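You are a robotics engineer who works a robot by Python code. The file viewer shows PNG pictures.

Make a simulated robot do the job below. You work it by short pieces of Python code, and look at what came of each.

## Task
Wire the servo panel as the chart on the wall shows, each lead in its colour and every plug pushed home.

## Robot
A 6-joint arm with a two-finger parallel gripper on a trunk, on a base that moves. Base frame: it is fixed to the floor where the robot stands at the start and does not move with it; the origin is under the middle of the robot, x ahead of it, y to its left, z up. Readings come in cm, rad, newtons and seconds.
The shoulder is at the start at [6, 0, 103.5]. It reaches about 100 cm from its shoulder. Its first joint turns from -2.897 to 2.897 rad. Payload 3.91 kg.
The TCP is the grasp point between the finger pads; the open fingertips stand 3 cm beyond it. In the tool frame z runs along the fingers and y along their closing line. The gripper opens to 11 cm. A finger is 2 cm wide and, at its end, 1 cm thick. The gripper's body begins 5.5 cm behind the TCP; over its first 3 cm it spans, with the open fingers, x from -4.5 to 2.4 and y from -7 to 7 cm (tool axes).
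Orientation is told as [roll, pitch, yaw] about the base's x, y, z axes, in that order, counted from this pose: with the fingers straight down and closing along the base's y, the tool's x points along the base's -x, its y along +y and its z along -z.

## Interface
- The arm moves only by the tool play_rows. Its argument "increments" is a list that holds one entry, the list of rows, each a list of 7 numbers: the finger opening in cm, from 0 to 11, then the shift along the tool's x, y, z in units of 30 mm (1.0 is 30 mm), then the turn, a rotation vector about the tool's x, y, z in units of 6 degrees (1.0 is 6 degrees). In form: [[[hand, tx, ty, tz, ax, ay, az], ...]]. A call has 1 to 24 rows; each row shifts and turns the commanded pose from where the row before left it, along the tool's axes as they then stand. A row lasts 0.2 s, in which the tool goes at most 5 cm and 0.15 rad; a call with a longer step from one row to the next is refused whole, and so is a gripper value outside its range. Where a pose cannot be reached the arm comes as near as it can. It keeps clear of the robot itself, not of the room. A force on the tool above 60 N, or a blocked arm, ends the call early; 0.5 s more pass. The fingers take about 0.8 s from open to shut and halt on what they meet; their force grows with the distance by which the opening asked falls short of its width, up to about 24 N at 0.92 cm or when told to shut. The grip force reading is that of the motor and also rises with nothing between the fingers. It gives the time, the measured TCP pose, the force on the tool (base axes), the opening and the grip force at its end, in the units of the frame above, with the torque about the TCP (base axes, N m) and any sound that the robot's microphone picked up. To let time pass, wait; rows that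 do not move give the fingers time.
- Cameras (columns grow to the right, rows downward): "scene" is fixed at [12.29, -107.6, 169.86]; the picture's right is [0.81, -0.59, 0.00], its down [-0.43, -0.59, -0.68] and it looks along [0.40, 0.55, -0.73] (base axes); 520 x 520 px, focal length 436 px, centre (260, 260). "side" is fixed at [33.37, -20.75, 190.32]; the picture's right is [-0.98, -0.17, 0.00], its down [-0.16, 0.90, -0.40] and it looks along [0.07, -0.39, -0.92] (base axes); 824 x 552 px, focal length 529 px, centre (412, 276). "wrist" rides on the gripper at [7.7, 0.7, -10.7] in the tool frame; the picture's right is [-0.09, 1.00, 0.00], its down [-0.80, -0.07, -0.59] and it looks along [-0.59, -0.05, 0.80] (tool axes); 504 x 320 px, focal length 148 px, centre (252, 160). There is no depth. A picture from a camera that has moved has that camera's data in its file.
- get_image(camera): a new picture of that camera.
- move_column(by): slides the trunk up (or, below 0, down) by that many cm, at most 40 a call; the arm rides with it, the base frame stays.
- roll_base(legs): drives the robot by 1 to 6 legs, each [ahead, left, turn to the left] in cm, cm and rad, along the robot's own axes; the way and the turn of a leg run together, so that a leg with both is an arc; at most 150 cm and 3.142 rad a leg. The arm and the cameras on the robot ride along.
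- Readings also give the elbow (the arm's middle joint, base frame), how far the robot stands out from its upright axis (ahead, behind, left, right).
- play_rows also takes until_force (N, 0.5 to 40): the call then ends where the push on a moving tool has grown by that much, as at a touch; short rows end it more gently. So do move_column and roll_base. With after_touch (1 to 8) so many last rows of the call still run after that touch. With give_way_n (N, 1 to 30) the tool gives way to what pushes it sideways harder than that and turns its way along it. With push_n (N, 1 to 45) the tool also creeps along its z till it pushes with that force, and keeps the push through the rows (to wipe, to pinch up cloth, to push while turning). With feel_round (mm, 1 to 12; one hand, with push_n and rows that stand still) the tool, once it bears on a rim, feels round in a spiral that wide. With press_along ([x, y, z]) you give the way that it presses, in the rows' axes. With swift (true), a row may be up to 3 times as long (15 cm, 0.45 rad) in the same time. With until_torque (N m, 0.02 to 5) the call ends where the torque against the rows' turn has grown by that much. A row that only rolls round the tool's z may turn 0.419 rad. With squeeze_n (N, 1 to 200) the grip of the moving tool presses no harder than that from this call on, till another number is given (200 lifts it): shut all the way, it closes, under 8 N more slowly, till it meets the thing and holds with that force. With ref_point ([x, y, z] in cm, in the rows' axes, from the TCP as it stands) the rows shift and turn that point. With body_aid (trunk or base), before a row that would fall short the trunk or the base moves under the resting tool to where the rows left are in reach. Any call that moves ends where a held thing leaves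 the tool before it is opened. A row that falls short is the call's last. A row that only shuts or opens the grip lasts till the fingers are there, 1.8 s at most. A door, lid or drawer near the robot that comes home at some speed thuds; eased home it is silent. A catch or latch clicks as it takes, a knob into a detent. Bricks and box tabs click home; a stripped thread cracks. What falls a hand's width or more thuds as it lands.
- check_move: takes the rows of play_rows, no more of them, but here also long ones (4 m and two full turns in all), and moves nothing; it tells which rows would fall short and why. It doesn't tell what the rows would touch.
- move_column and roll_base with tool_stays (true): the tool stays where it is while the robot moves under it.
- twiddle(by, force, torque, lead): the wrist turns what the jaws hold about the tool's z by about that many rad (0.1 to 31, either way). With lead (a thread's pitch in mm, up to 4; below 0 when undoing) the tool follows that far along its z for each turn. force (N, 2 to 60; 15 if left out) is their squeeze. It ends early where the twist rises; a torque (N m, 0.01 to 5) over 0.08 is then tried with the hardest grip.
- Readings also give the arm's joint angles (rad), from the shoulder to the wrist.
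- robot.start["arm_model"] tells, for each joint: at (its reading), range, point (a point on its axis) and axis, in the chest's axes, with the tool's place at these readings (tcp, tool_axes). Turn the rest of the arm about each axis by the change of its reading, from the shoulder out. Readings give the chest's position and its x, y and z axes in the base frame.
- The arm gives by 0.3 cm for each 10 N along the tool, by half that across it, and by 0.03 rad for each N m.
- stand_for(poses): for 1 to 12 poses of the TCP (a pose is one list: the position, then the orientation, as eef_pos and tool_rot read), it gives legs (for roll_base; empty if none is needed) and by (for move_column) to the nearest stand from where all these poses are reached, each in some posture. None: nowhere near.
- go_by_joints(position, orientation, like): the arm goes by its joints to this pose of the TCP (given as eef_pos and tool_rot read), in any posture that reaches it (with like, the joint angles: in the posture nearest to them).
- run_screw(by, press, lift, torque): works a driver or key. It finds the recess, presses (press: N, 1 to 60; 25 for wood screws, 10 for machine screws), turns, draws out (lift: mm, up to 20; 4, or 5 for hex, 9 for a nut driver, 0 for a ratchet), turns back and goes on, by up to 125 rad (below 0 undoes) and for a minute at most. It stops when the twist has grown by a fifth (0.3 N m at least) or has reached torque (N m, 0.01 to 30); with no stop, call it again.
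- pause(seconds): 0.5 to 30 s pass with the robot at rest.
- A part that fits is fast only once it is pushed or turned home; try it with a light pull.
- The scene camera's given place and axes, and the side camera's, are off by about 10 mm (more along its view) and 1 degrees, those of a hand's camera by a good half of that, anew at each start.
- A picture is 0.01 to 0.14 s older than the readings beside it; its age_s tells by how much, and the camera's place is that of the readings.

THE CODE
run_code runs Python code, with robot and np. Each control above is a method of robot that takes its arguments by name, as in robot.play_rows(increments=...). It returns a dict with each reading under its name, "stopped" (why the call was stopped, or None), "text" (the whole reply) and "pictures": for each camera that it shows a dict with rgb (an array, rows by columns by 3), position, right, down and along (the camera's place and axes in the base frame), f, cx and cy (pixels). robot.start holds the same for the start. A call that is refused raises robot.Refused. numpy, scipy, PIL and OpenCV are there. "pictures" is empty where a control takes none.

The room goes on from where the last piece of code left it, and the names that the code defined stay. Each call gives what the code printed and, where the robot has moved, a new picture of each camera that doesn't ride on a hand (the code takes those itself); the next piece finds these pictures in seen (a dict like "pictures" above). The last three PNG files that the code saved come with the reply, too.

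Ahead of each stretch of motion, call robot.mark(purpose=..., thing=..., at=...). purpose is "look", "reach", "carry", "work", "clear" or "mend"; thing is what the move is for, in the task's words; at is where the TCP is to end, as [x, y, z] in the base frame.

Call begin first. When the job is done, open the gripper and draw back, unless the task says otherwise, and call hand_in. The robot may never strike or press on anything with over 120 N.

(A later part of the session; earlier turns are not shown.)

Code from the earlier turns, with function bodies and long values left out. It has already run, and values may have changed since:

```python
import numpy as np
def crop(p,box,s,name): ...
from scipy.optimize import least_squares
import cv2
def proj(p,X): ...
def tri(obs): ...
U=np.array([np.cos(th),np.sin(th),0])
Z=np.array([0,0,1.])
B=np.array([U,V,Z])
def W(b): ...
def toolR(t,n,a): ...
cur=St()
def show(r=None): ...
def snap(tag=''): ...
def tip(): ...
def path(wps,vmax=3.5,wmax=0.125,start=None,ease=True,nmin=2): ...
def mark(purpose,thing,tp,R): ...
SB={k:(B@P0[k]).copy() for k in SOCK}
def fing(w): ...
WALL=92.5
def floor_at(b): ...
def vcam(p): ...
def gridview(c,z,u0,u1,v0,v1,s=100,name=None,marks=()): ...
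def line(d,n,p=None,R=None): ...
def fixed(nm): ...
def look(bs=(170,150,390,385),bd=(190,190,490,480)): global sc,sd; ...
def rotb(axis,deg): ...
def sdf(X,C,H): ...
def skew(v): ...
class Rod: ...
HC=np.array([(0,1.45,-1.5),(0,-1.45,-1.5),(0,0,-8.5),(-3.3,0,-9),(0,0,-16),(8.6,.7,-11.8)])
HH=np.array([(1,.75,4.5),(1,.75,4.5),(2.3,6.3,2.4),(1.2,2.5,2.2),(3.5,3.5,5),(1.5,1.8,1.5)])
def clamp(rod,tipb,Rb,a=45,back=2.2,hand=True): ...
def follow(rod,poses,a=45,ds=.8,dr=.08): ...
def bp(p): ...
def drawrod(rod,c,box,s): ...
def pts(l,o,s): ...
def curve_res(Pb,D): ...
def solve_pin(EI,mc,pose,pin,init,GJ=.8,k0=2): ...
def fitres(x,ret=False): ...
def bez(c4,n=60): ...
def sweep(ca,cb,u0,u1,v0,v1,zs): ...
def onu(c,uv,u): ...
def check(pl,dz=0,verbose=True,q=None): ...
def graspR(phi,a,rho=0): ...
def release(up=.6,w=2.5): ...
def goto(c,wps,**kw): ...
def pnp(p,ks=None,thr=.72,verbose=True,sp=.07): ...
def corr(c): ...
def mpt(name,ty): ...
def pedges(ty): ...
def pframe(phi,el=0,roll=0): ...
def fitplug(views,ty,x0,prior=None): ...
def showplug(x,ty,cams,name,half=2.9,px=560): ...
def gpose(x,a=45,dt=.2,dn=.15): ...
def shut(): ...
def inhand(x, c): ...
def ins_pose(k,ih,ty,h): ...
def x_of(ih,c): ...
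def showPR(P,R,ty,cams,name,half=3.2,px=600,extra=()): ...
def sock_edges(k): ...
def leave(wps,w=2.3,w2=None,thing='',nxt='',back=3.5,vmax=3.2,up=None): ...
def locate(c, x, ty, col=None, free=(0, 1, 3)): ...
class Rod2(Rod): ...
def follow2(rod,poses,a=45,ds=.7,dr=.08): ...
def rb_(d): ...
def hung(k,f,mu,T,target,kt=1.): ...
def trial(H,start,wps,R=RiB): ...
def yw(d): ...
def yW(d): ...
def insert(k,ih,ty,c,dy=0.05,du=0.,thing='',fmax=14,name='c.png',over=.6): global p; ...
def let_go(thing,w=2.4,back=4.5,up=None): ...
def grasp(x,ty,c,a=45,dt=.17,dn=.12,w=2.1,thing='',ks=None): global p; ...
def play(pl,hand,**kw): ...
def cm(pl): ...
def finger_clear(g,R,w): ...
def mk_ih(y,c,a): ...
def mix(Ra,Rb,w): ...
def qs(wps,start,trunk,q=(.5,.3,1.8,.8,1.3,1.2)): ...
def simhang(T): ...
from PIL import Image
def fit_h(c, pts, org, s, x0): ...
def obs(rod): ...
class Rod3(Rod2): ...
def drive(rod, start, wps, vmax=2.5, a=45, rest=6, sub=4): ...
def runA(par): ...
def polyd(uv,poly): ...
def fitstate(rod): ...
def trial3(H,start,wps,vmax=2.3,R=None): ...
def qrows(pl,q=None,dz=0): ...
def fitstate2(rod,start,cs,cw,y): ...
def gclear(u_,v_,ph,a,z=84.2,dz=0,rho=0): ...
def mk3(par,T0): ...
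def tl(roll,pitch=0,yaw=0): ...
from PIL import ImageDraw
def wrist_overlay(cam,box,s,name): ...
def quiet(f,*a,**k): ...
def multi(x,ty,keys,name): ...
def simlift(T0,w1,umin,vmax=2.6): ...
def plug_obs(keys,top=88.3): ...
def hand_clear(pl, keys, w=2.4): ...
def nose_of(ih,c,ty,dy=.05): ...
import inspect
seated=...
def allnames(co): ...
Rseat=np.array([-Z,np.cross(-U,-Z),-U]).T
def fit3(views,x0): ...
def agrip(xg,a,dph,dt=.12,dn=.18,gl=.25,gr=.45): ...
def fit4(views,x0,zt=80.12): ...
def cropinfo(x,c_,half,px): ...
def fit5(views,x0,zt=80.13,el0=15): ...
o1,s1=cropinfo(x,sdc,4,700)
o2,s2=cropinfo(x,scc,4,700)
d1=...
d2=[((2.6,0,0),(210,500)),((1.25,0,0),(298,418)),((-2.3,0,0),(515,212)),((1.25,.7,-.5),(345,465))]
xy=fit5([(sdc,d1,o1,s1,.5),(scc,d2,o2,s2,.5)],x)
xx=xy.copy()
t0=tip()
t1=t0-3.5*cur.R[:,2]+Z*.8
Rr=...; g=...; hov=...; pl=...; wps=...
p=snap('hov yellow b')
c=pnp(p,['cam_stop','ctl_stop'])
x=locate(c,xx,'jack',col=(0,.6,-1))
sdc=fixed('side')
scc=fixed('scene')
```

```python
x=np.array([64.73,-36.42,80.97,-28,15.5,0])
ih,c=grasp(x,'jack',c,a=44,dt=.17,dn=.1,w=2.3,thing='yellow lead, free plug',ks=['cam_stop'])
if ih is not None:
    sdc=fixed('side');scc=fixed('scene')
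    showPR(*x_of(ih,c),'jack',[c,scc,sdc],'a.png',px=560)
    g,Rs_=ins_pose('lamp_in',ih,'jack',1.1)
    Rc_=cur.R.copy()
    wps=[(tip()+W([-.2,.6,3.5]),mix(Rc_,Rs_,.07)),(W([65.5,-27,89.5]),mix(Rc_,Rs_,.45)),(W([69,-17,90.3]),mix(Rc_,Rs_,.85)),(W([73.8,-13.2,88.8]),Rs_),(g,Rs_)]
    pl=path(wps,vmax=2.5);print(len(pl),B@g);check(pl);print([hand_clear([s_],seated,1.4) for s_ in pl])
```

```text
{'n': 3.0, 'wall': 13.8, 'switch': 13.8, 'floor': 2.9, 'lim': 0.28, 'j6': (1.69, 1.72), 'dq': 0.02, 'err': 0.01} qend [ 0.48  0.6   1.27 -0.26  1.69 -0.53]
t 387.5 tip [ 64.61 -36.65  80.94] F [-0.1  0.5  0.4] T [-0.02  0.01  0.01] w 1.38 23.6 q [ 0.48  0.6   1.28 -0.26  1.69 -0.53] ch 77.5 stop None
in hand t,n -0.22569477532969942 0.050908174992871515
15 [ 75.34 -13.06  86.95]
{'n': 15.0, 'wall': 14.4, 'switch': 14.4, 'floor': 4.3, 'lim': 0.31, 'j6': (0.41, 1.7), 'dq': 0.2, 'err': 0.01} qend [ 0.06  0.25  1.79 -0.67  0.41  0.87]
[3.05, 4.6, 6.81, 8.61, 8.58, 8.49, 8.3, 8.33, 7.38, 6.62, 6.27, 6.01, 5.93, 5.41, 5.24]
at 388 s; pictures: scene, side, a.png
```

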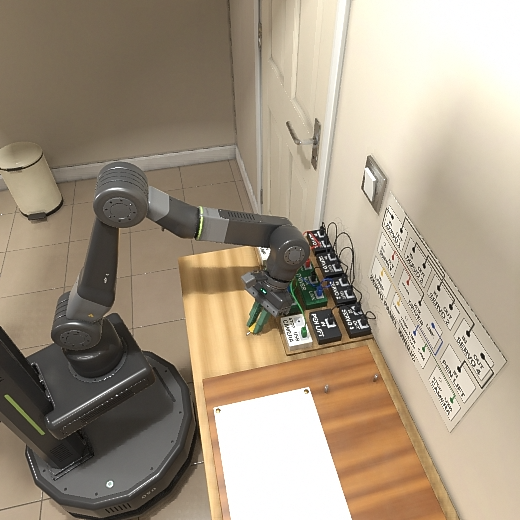

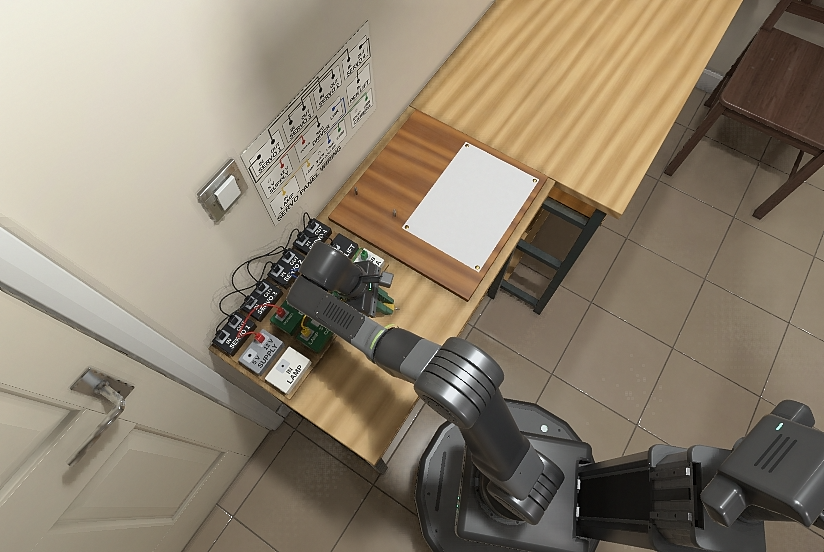

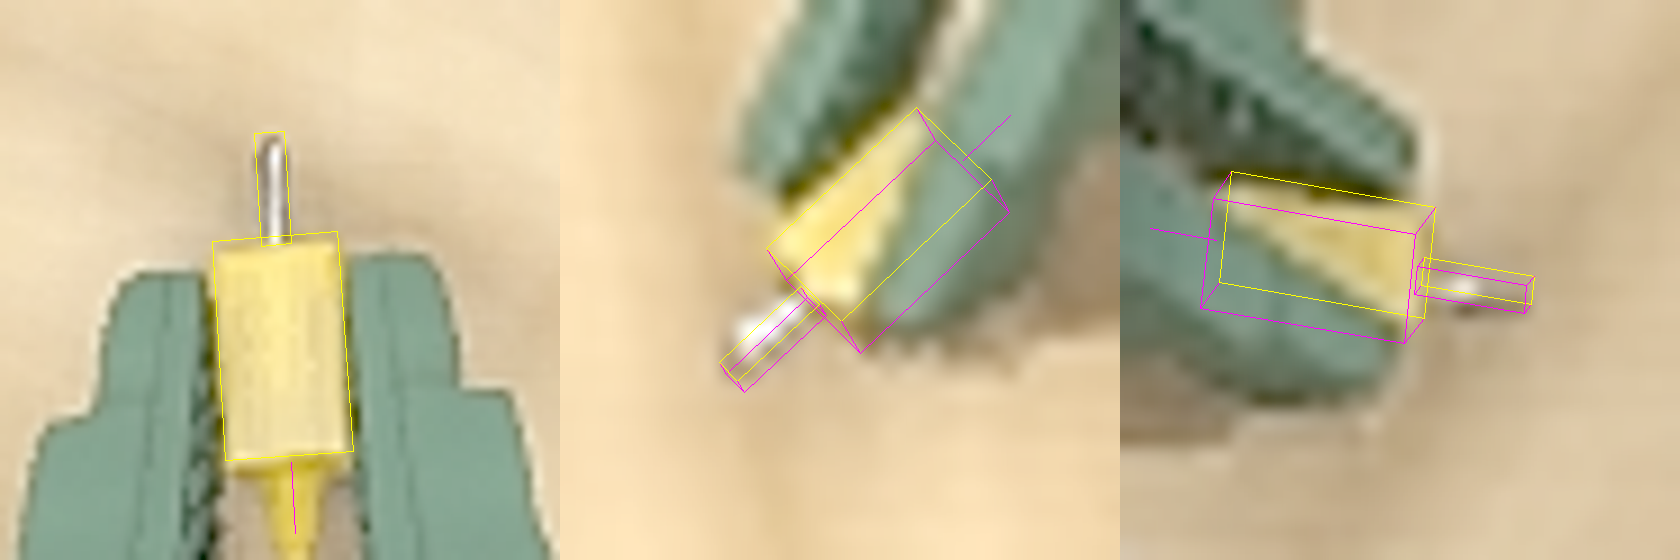

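```python
ih=(ih[0]-ih[1][:,0]*.05-ih[1][:,2]*.04,ih[1])
g,Rs_=ins_pose('lamp_in',ih,'jack',1.1);wps[-1]=(g,Rs_)
pl=path(wps,vmax=2.5)
mark('carry','yellow lead plug to LAMP IN',g,Rs_)
play(pl,0);show()
p=snap('above lamp_in');c=pnp(p,['ctl_stop','lamp_in','sup_5'],thr=.6)
sdc=fixed('side');scc=fixed('scene')
showPR(*x_of(ih,c),'jack',[c,scc,sdc],'c.png',extra=sock_edges('lamp_in'),px=560)
Image.fromarray(p['rgb']).resize((1008,640),Image.BICUBIC).save('b.png')
print(nose_of(ih,c,'jack'),SB['lamp_in'])
```

```text
t 391.7 tip [ 75.13 -12.99  87.18] F [-0.2  -1.06  0.3 ] T [ 0.02 -0.   -0.01] w 1.38 23.9 q [ 0.05  0.24  1.78 -0.64  0.43  0.86] ch 77.4 stop None
pnp {'ctl_stop': 0.05, 'lamp_in': 0.15, 'sup_5': 0.29} corr [0.02 0.02 0.01] tip [ 75.15 -12.96  87.21]
[ 75.13 -12.9   84.89] [ 75.29 -13.02  83.48]
at 392 s; pictures: scene, side, c.png, b.png
```

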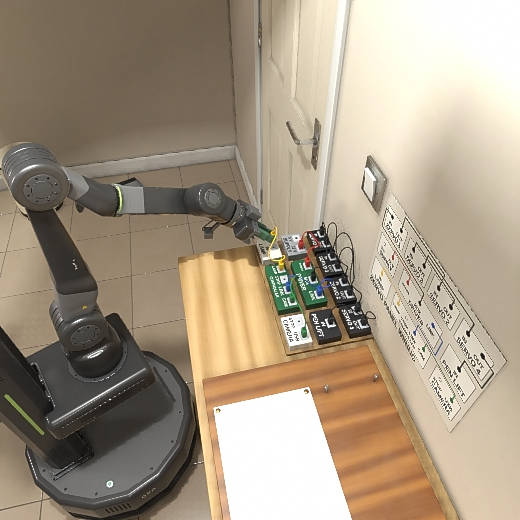

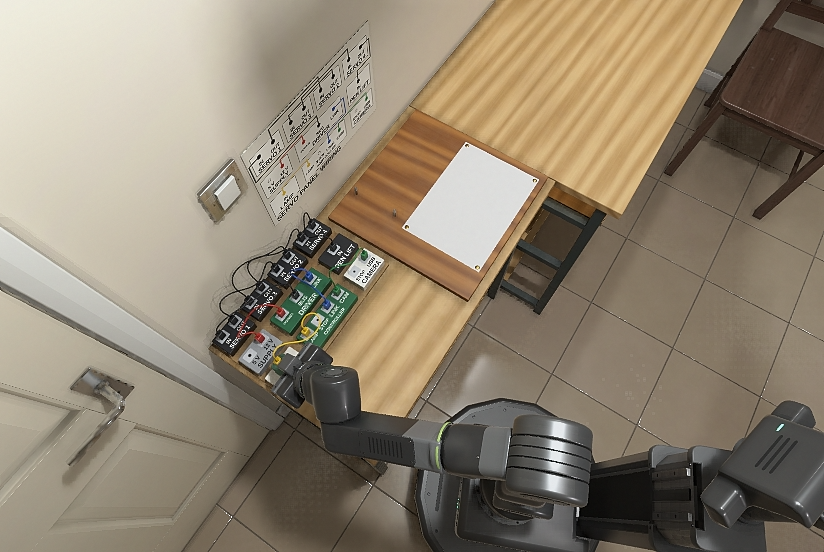

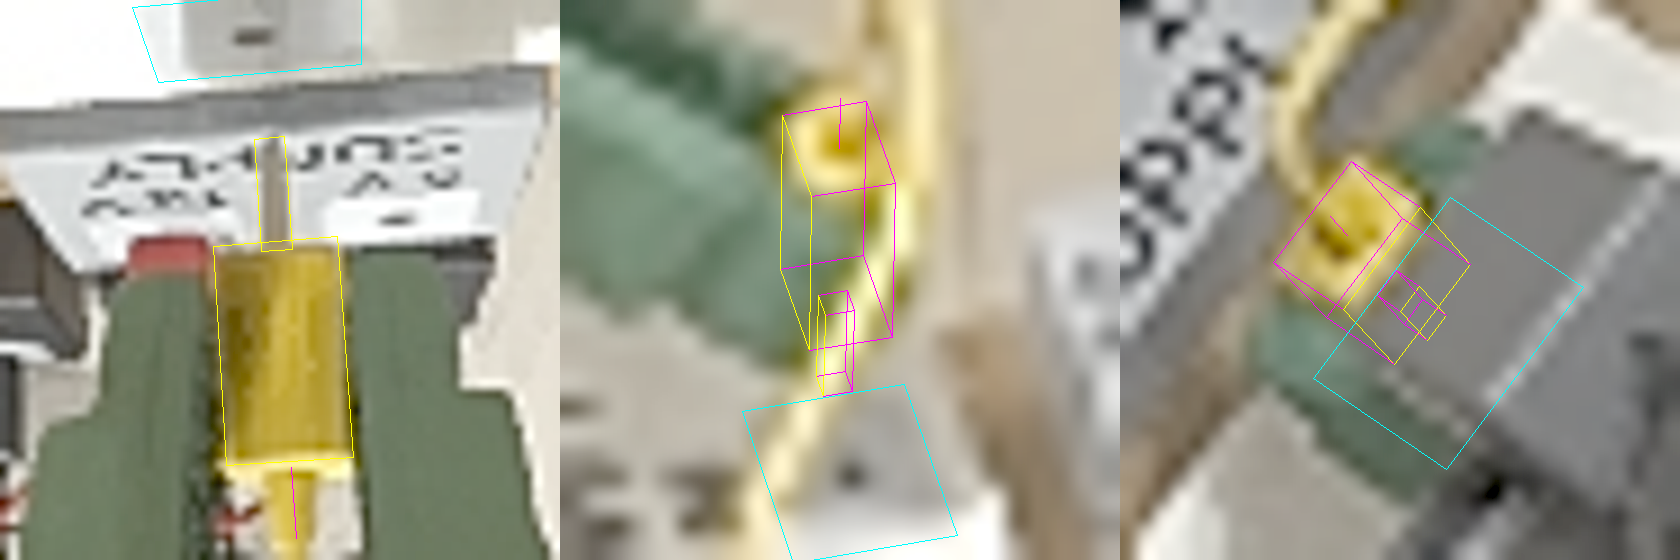

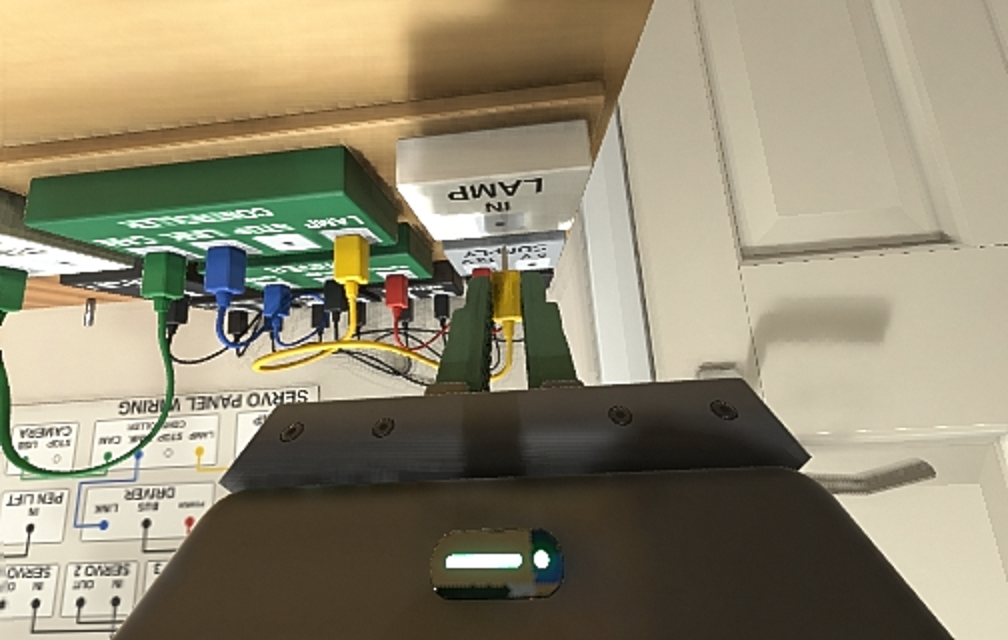

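```python
r=insert('lamp_in',ih,'jack',c,thing='yellow lead plug into LAMP IN',over=.58,fmax=15)
c2=pnp(p,['ctl_stop','sup_5'],thr=.55)
showPR(W(SB['lamp_in']+[0,0,1.25]),Rseat,'jack',[c2],'a.png',half=2.2,px=700,extra=sock_edges('lamp_in'));print(nose_of(ih,c2,'jack'))
```

```text
offset [ 0.16 -0.13 -1.41]
t 395.4 tip [ 75.26 -12.99  84.42] F [-3.03  0.23 13.  ] T [-0.04 -0.21  0.02] w 1.38 24.1 q [ 0.08  0.28  1.86 -0.88  0.31  1.08] ch 77.4 stop None
depth 1.34 of 1.35 heard snap
pnp {'ctl_stop': 0.02} corr [ 0.    0.01 -0.01] tip [ 75.32 -13.    84.46]
[ 75.35 -12.96  82.13]
at 395 s; pictures: scene, side, c.png, a.png
```

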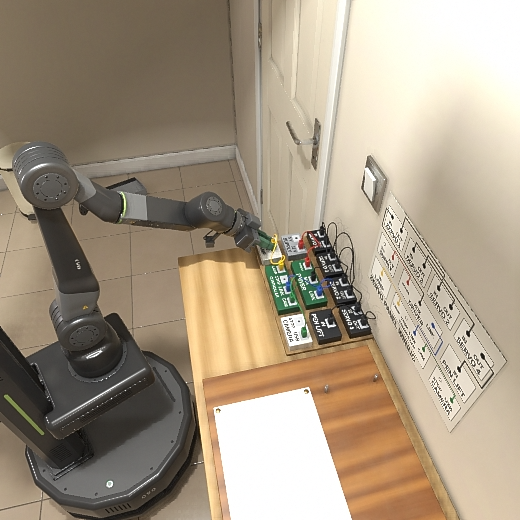

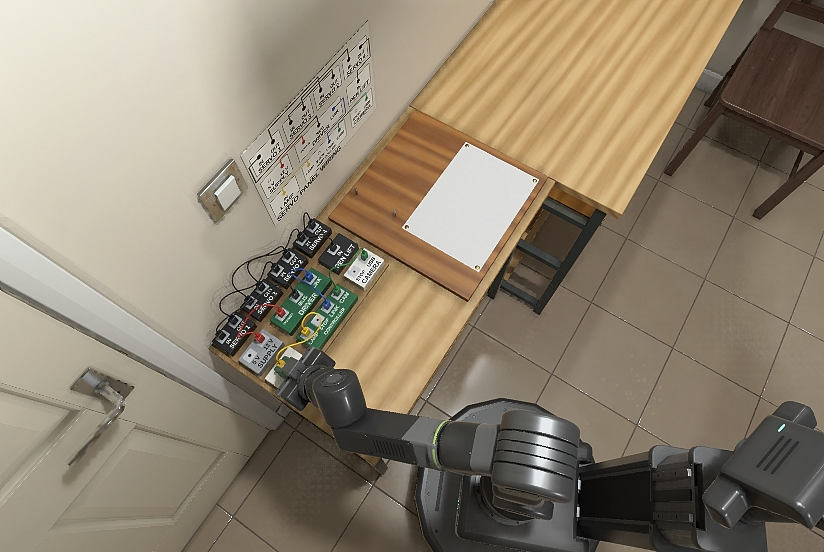

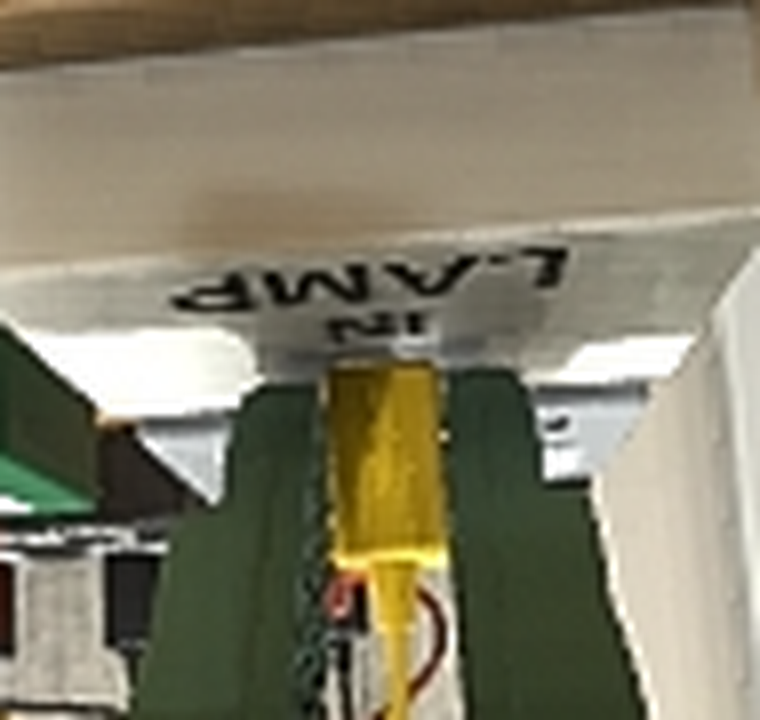

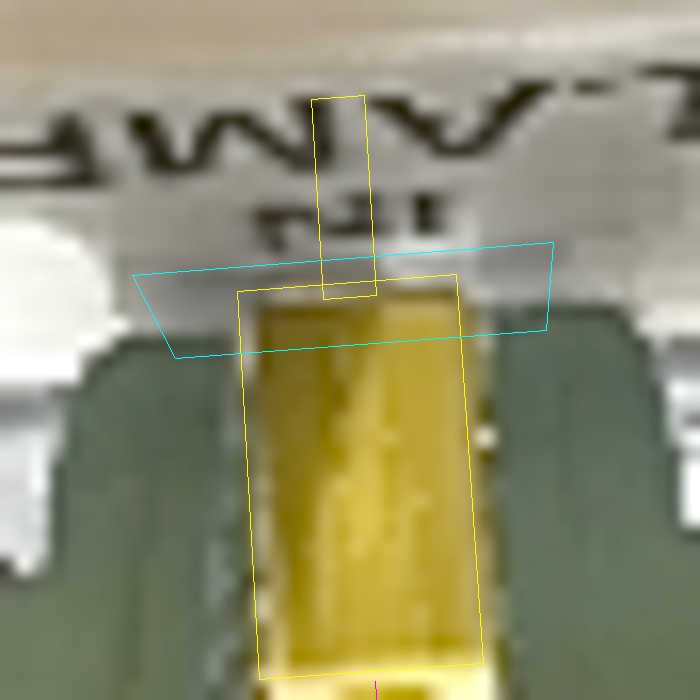

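```python
seated.append('lamp_in')
Rf=toolR(-Z,-U,62)
up=max(cur.r['ft_force'][2],0)*.045
pl=[(cur.p+Z*up,cur.R)]*3;t0=pl[-1][0]+3*cur.R[:,2];t1=t0-4*cur.R[:,2]+Z*.8
fin=W([64,-19,96])
pl2=path([(t1,cur.R),(fin,Rf)],start=(t0,cur.R),vmax=2.6);i=check(pl+pl2)
print([hand_clear([s_],seated,2.3) for s_ in pl2])
assert i['lim']>.03 and i['err']<.1
mark('clear','yellow lead plug; draw back from the panel',fin,Rf)
r=play(pl+pl2,[0,2.3,2.3]+[2.3]*4+[6]*(len(pl2)-4));show();print(r.get('heard'))
p=snap('final');sdc=fixed('side');scc=fixed('scene')
Image.fromarray(p['rgb'][::-1,::-1]).resize((1512,960),Image.BICUBIC).save('a.png')
crop(sdc,(200,205,400,410),5,'b.png');crop(scc,(245,210,385,365),7,'c.png')
```

```text
{'n': 12.0, 'wall': 20.4, 'switch': 26.6, 'floor': 7.4, 'lim': 0.81, 'j6': (0.33, 1.11), 'dq': 0.16, 'err': 0.0} qend [ 0.13  0.01  1.56 -0.14  1.11  0.31]
[0.32, 1.67, 3.26, 5.13, 7.07, 9.04, 11.01, 12.44, 13.24]
t 399.2 tip [ 64.24 -19.3   95.55] F [-0.32 -0.03 -0.6 ] T [ 0.01  0.   -0.01] w 6.01 0.0 q [ 0.14  0.01  1.56 -0.13  1.11  0.29] ch 77.3 stop None
None
at 399 s; pictures: scene, side, a.png, b.png, c.png
```

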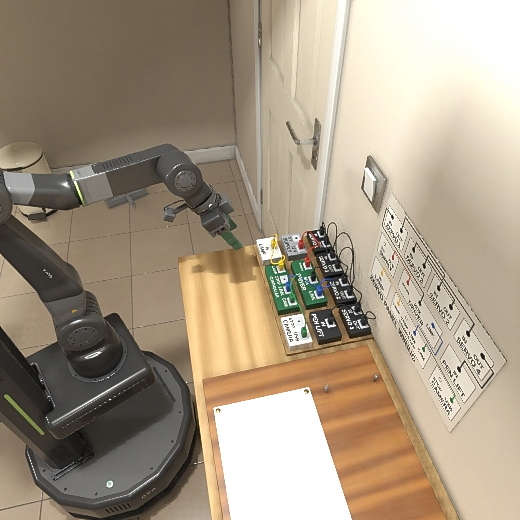

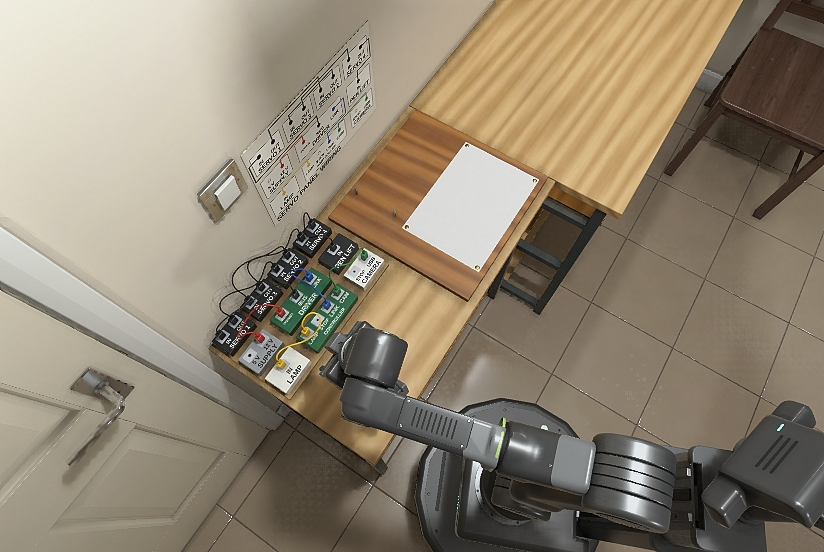

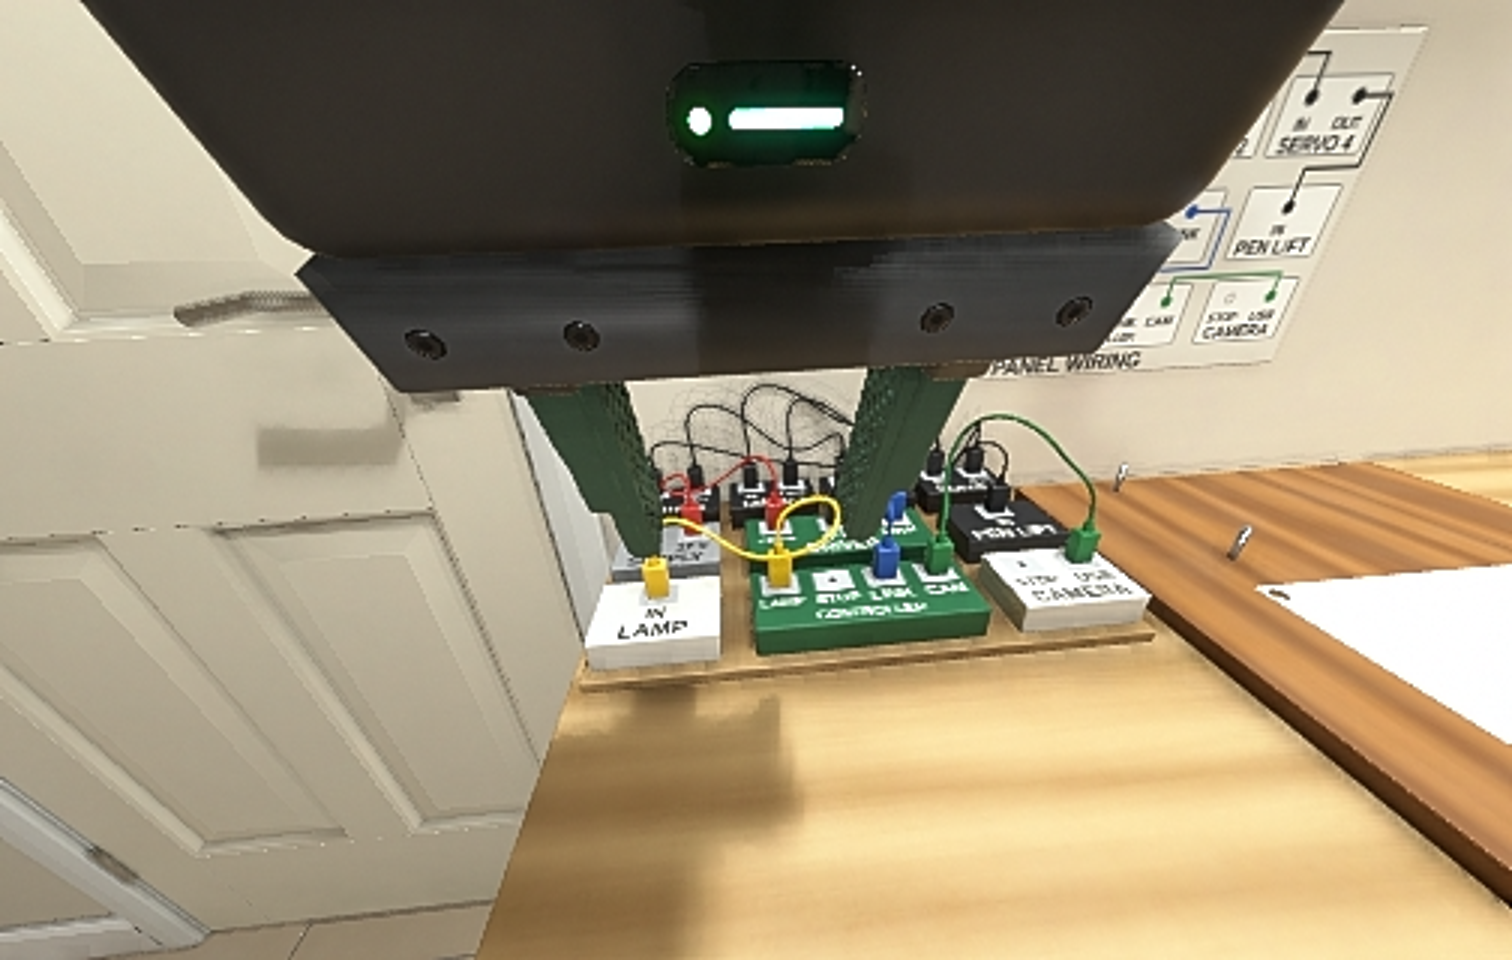

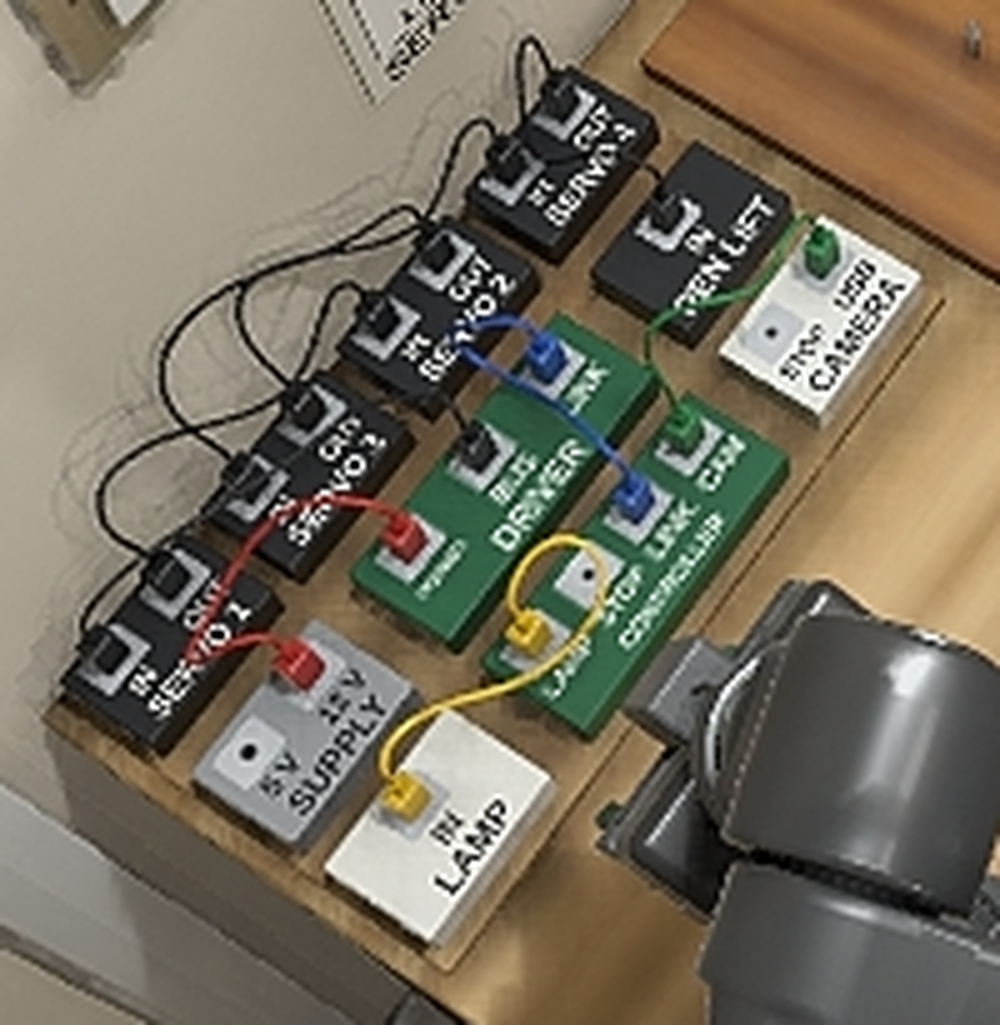

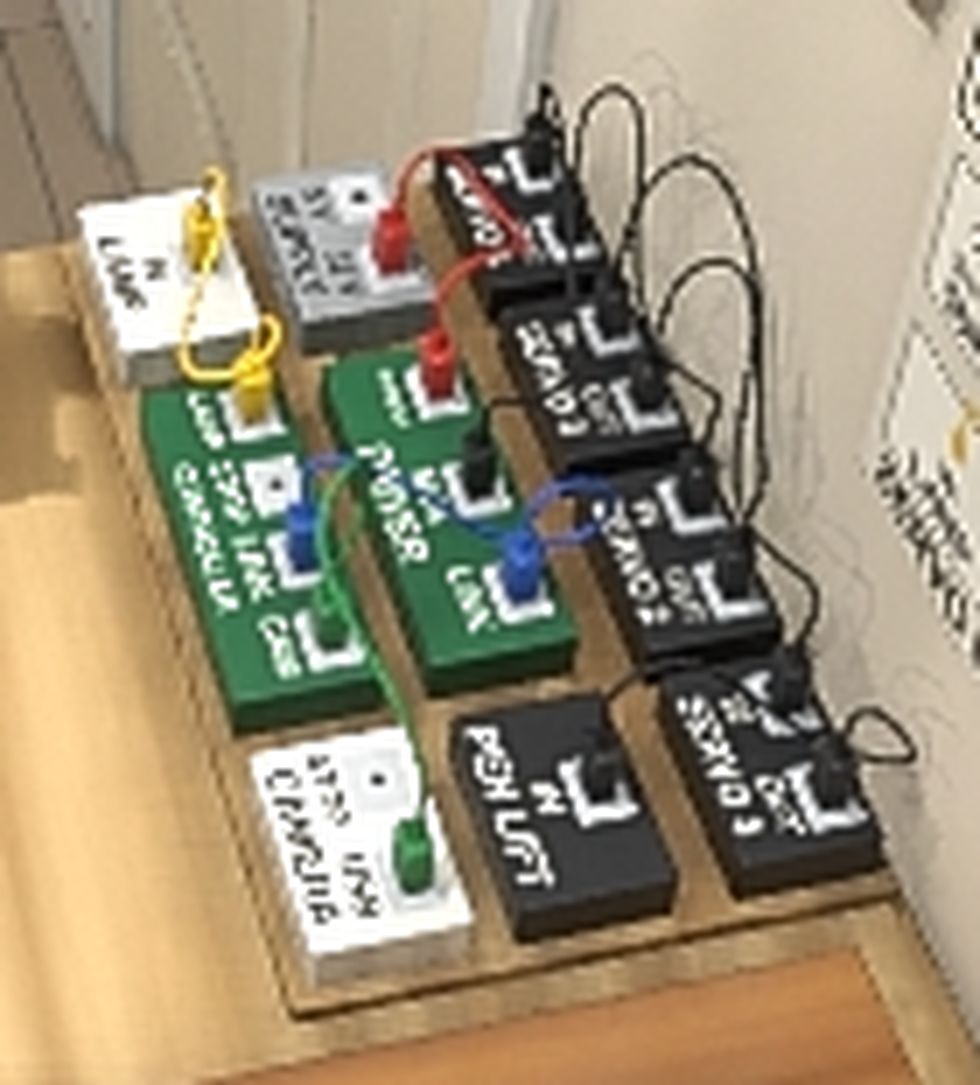

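```python
def rect(cam,vs,zs,s=30):
    vv,zz=np.meshgrid(np.arange(vs[0],vs[1],-1/s),np.arange(zs[0],zs[1],-1/s))
    uv=proj(cam,np.c_[np.full(vv.size,WALL),vv.ravel(),zz.ravel()]@B)-.5
    return cv2.remap(cam['rgb'],uv[:,0].reshape(vv.shape).astype('f4'),uv[:,1].reshape(vv.shape).astype('f4'),cv2.INTER_CUBIC)
import cv2
a_=rect(scc,(-22,-68),(125,88),22);b_=rect(sdc,(-22,-68),(125,88),22)
Image.fromarray(np.hstack([a_,b_])).save('a.png')
def overlay(cam,box,s,name):
    im=Image.fromarray(cam['rgb']).crop(box).resize(((box[2]-box[0])*s,(box[3]-box[1])*s),Image.BICUBIC).point(lambda v:int(255*(v/255)**.55));d=ImageDraw.Draw(im)
    for k in seated:
        top=[W(SB[k]+[a,b,2.5]) for a,b in[(-.5,-.7),(-.5,.7),(.5,.7),(.5,-.7),(-.5,-.7)]]
        d.line([tuple(q_) for q_ in (proj(cam,np.array(top))-box[:2])*s],fill='cyan')
        d.line([tuple(q_) for q_ in (proj(cam,np.array([W(SB[k]+[-.5,-.7,0]),W(SB[k]+[-.5,.7,0])]))-box[:2])*s],fill='magenta')
    im.save(name)
print(len(seated))
c=pnp(p,['ctl_stop','cam_stop'],thr=.5)
overlay(c,(130,105,300,180),10,'b.png')
overlay(scc,(262,220,375,345),9,'c.png')
```

```text
18
pnp {'ctl_stop': 0.08, 'cam_stop': 0.11} corr [-0.    0.02 -0.04] tip [ 64.3  -19.23  95.54]
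at 399 s; pictures: b.png, c.png
```

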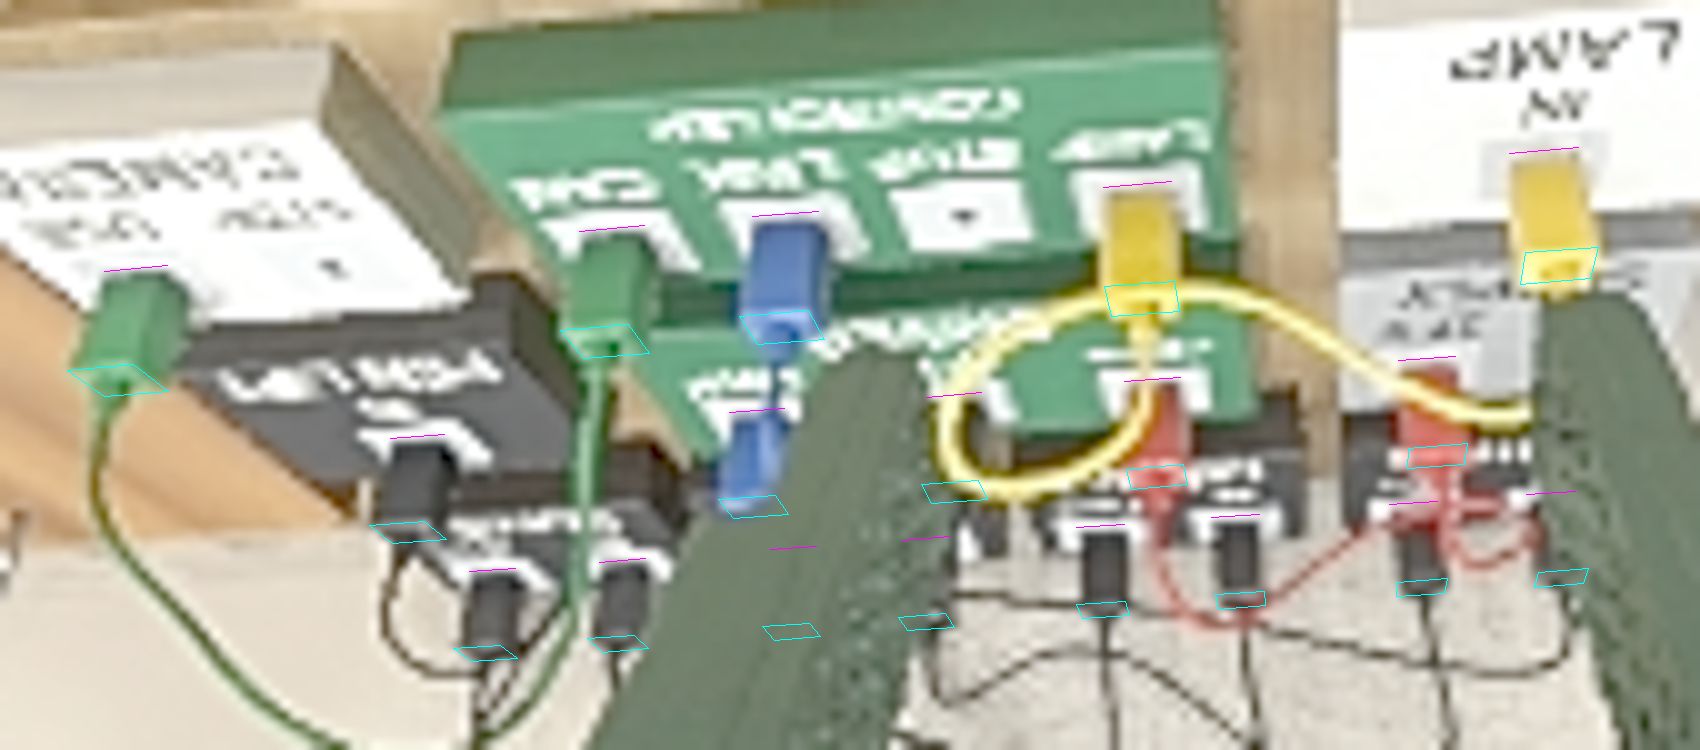

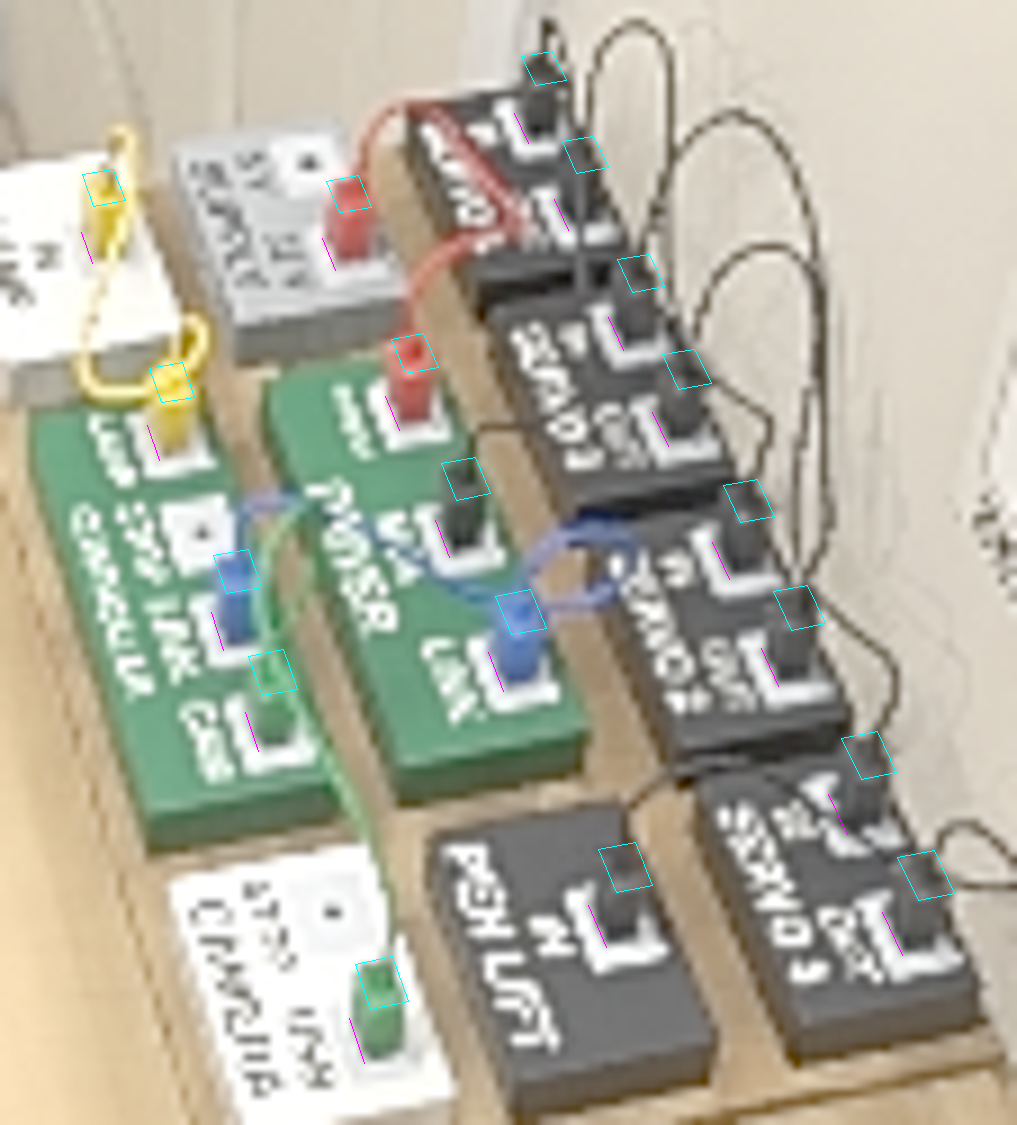

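```python
Image.fromarray(rect(scc,(-22,-68),(125,88),26)).save('chart1.png');Image.fromarray(rect(sdc,(-22,-68),(125,88),26)).save('chart2.png')
```

```text
at 399 s; pictures: chart1.png, chart2.png
```

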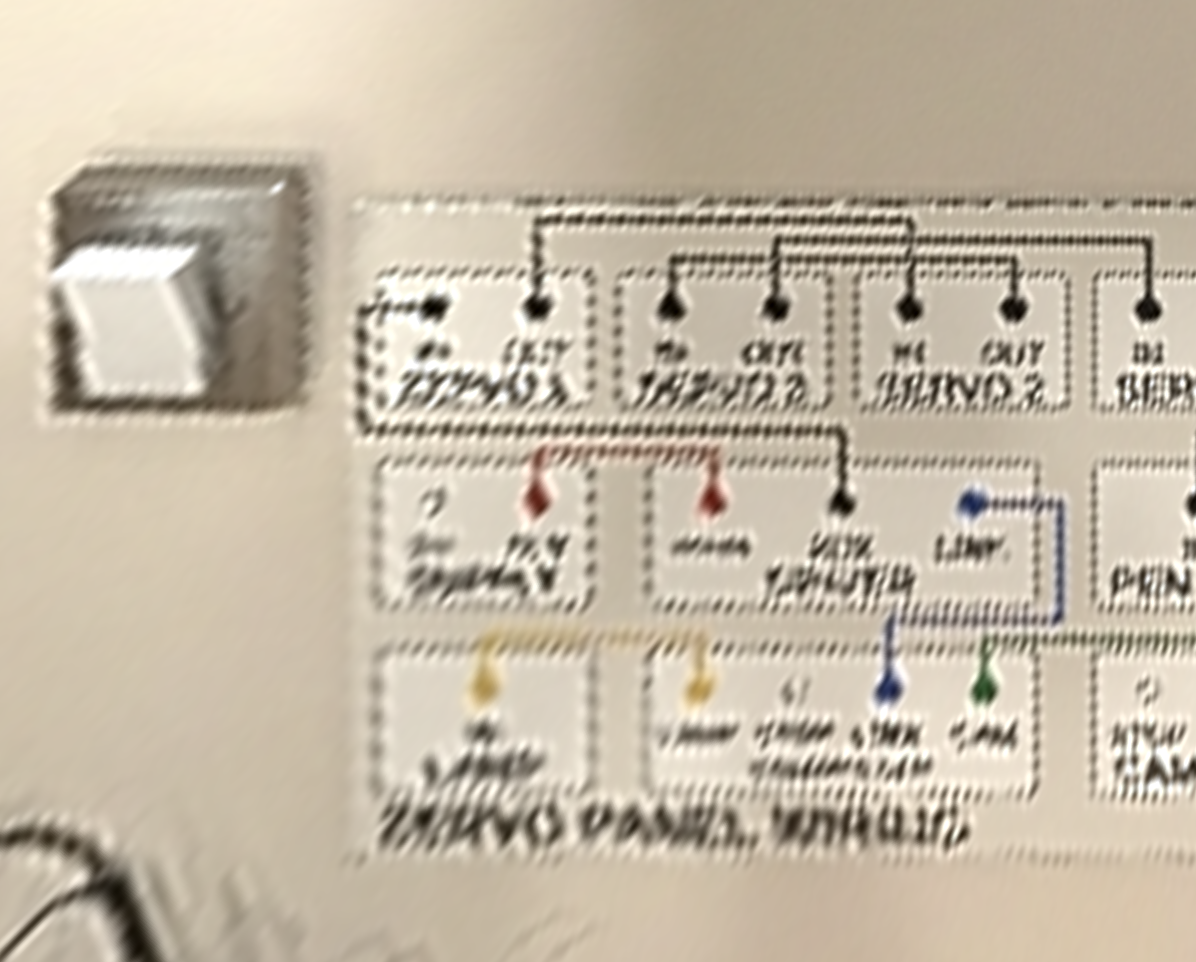

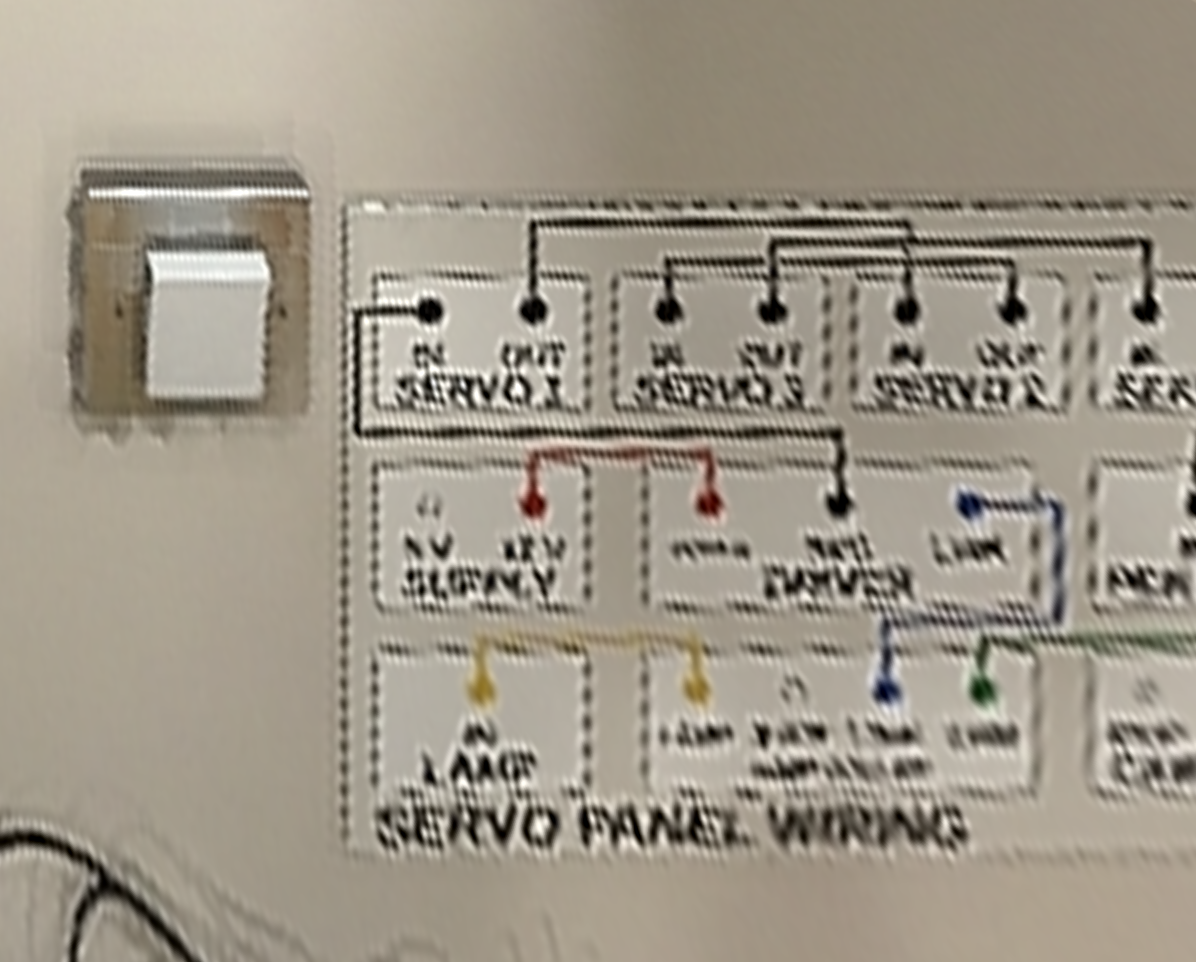

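Request:
hand_in()

```text
Handed in.
```

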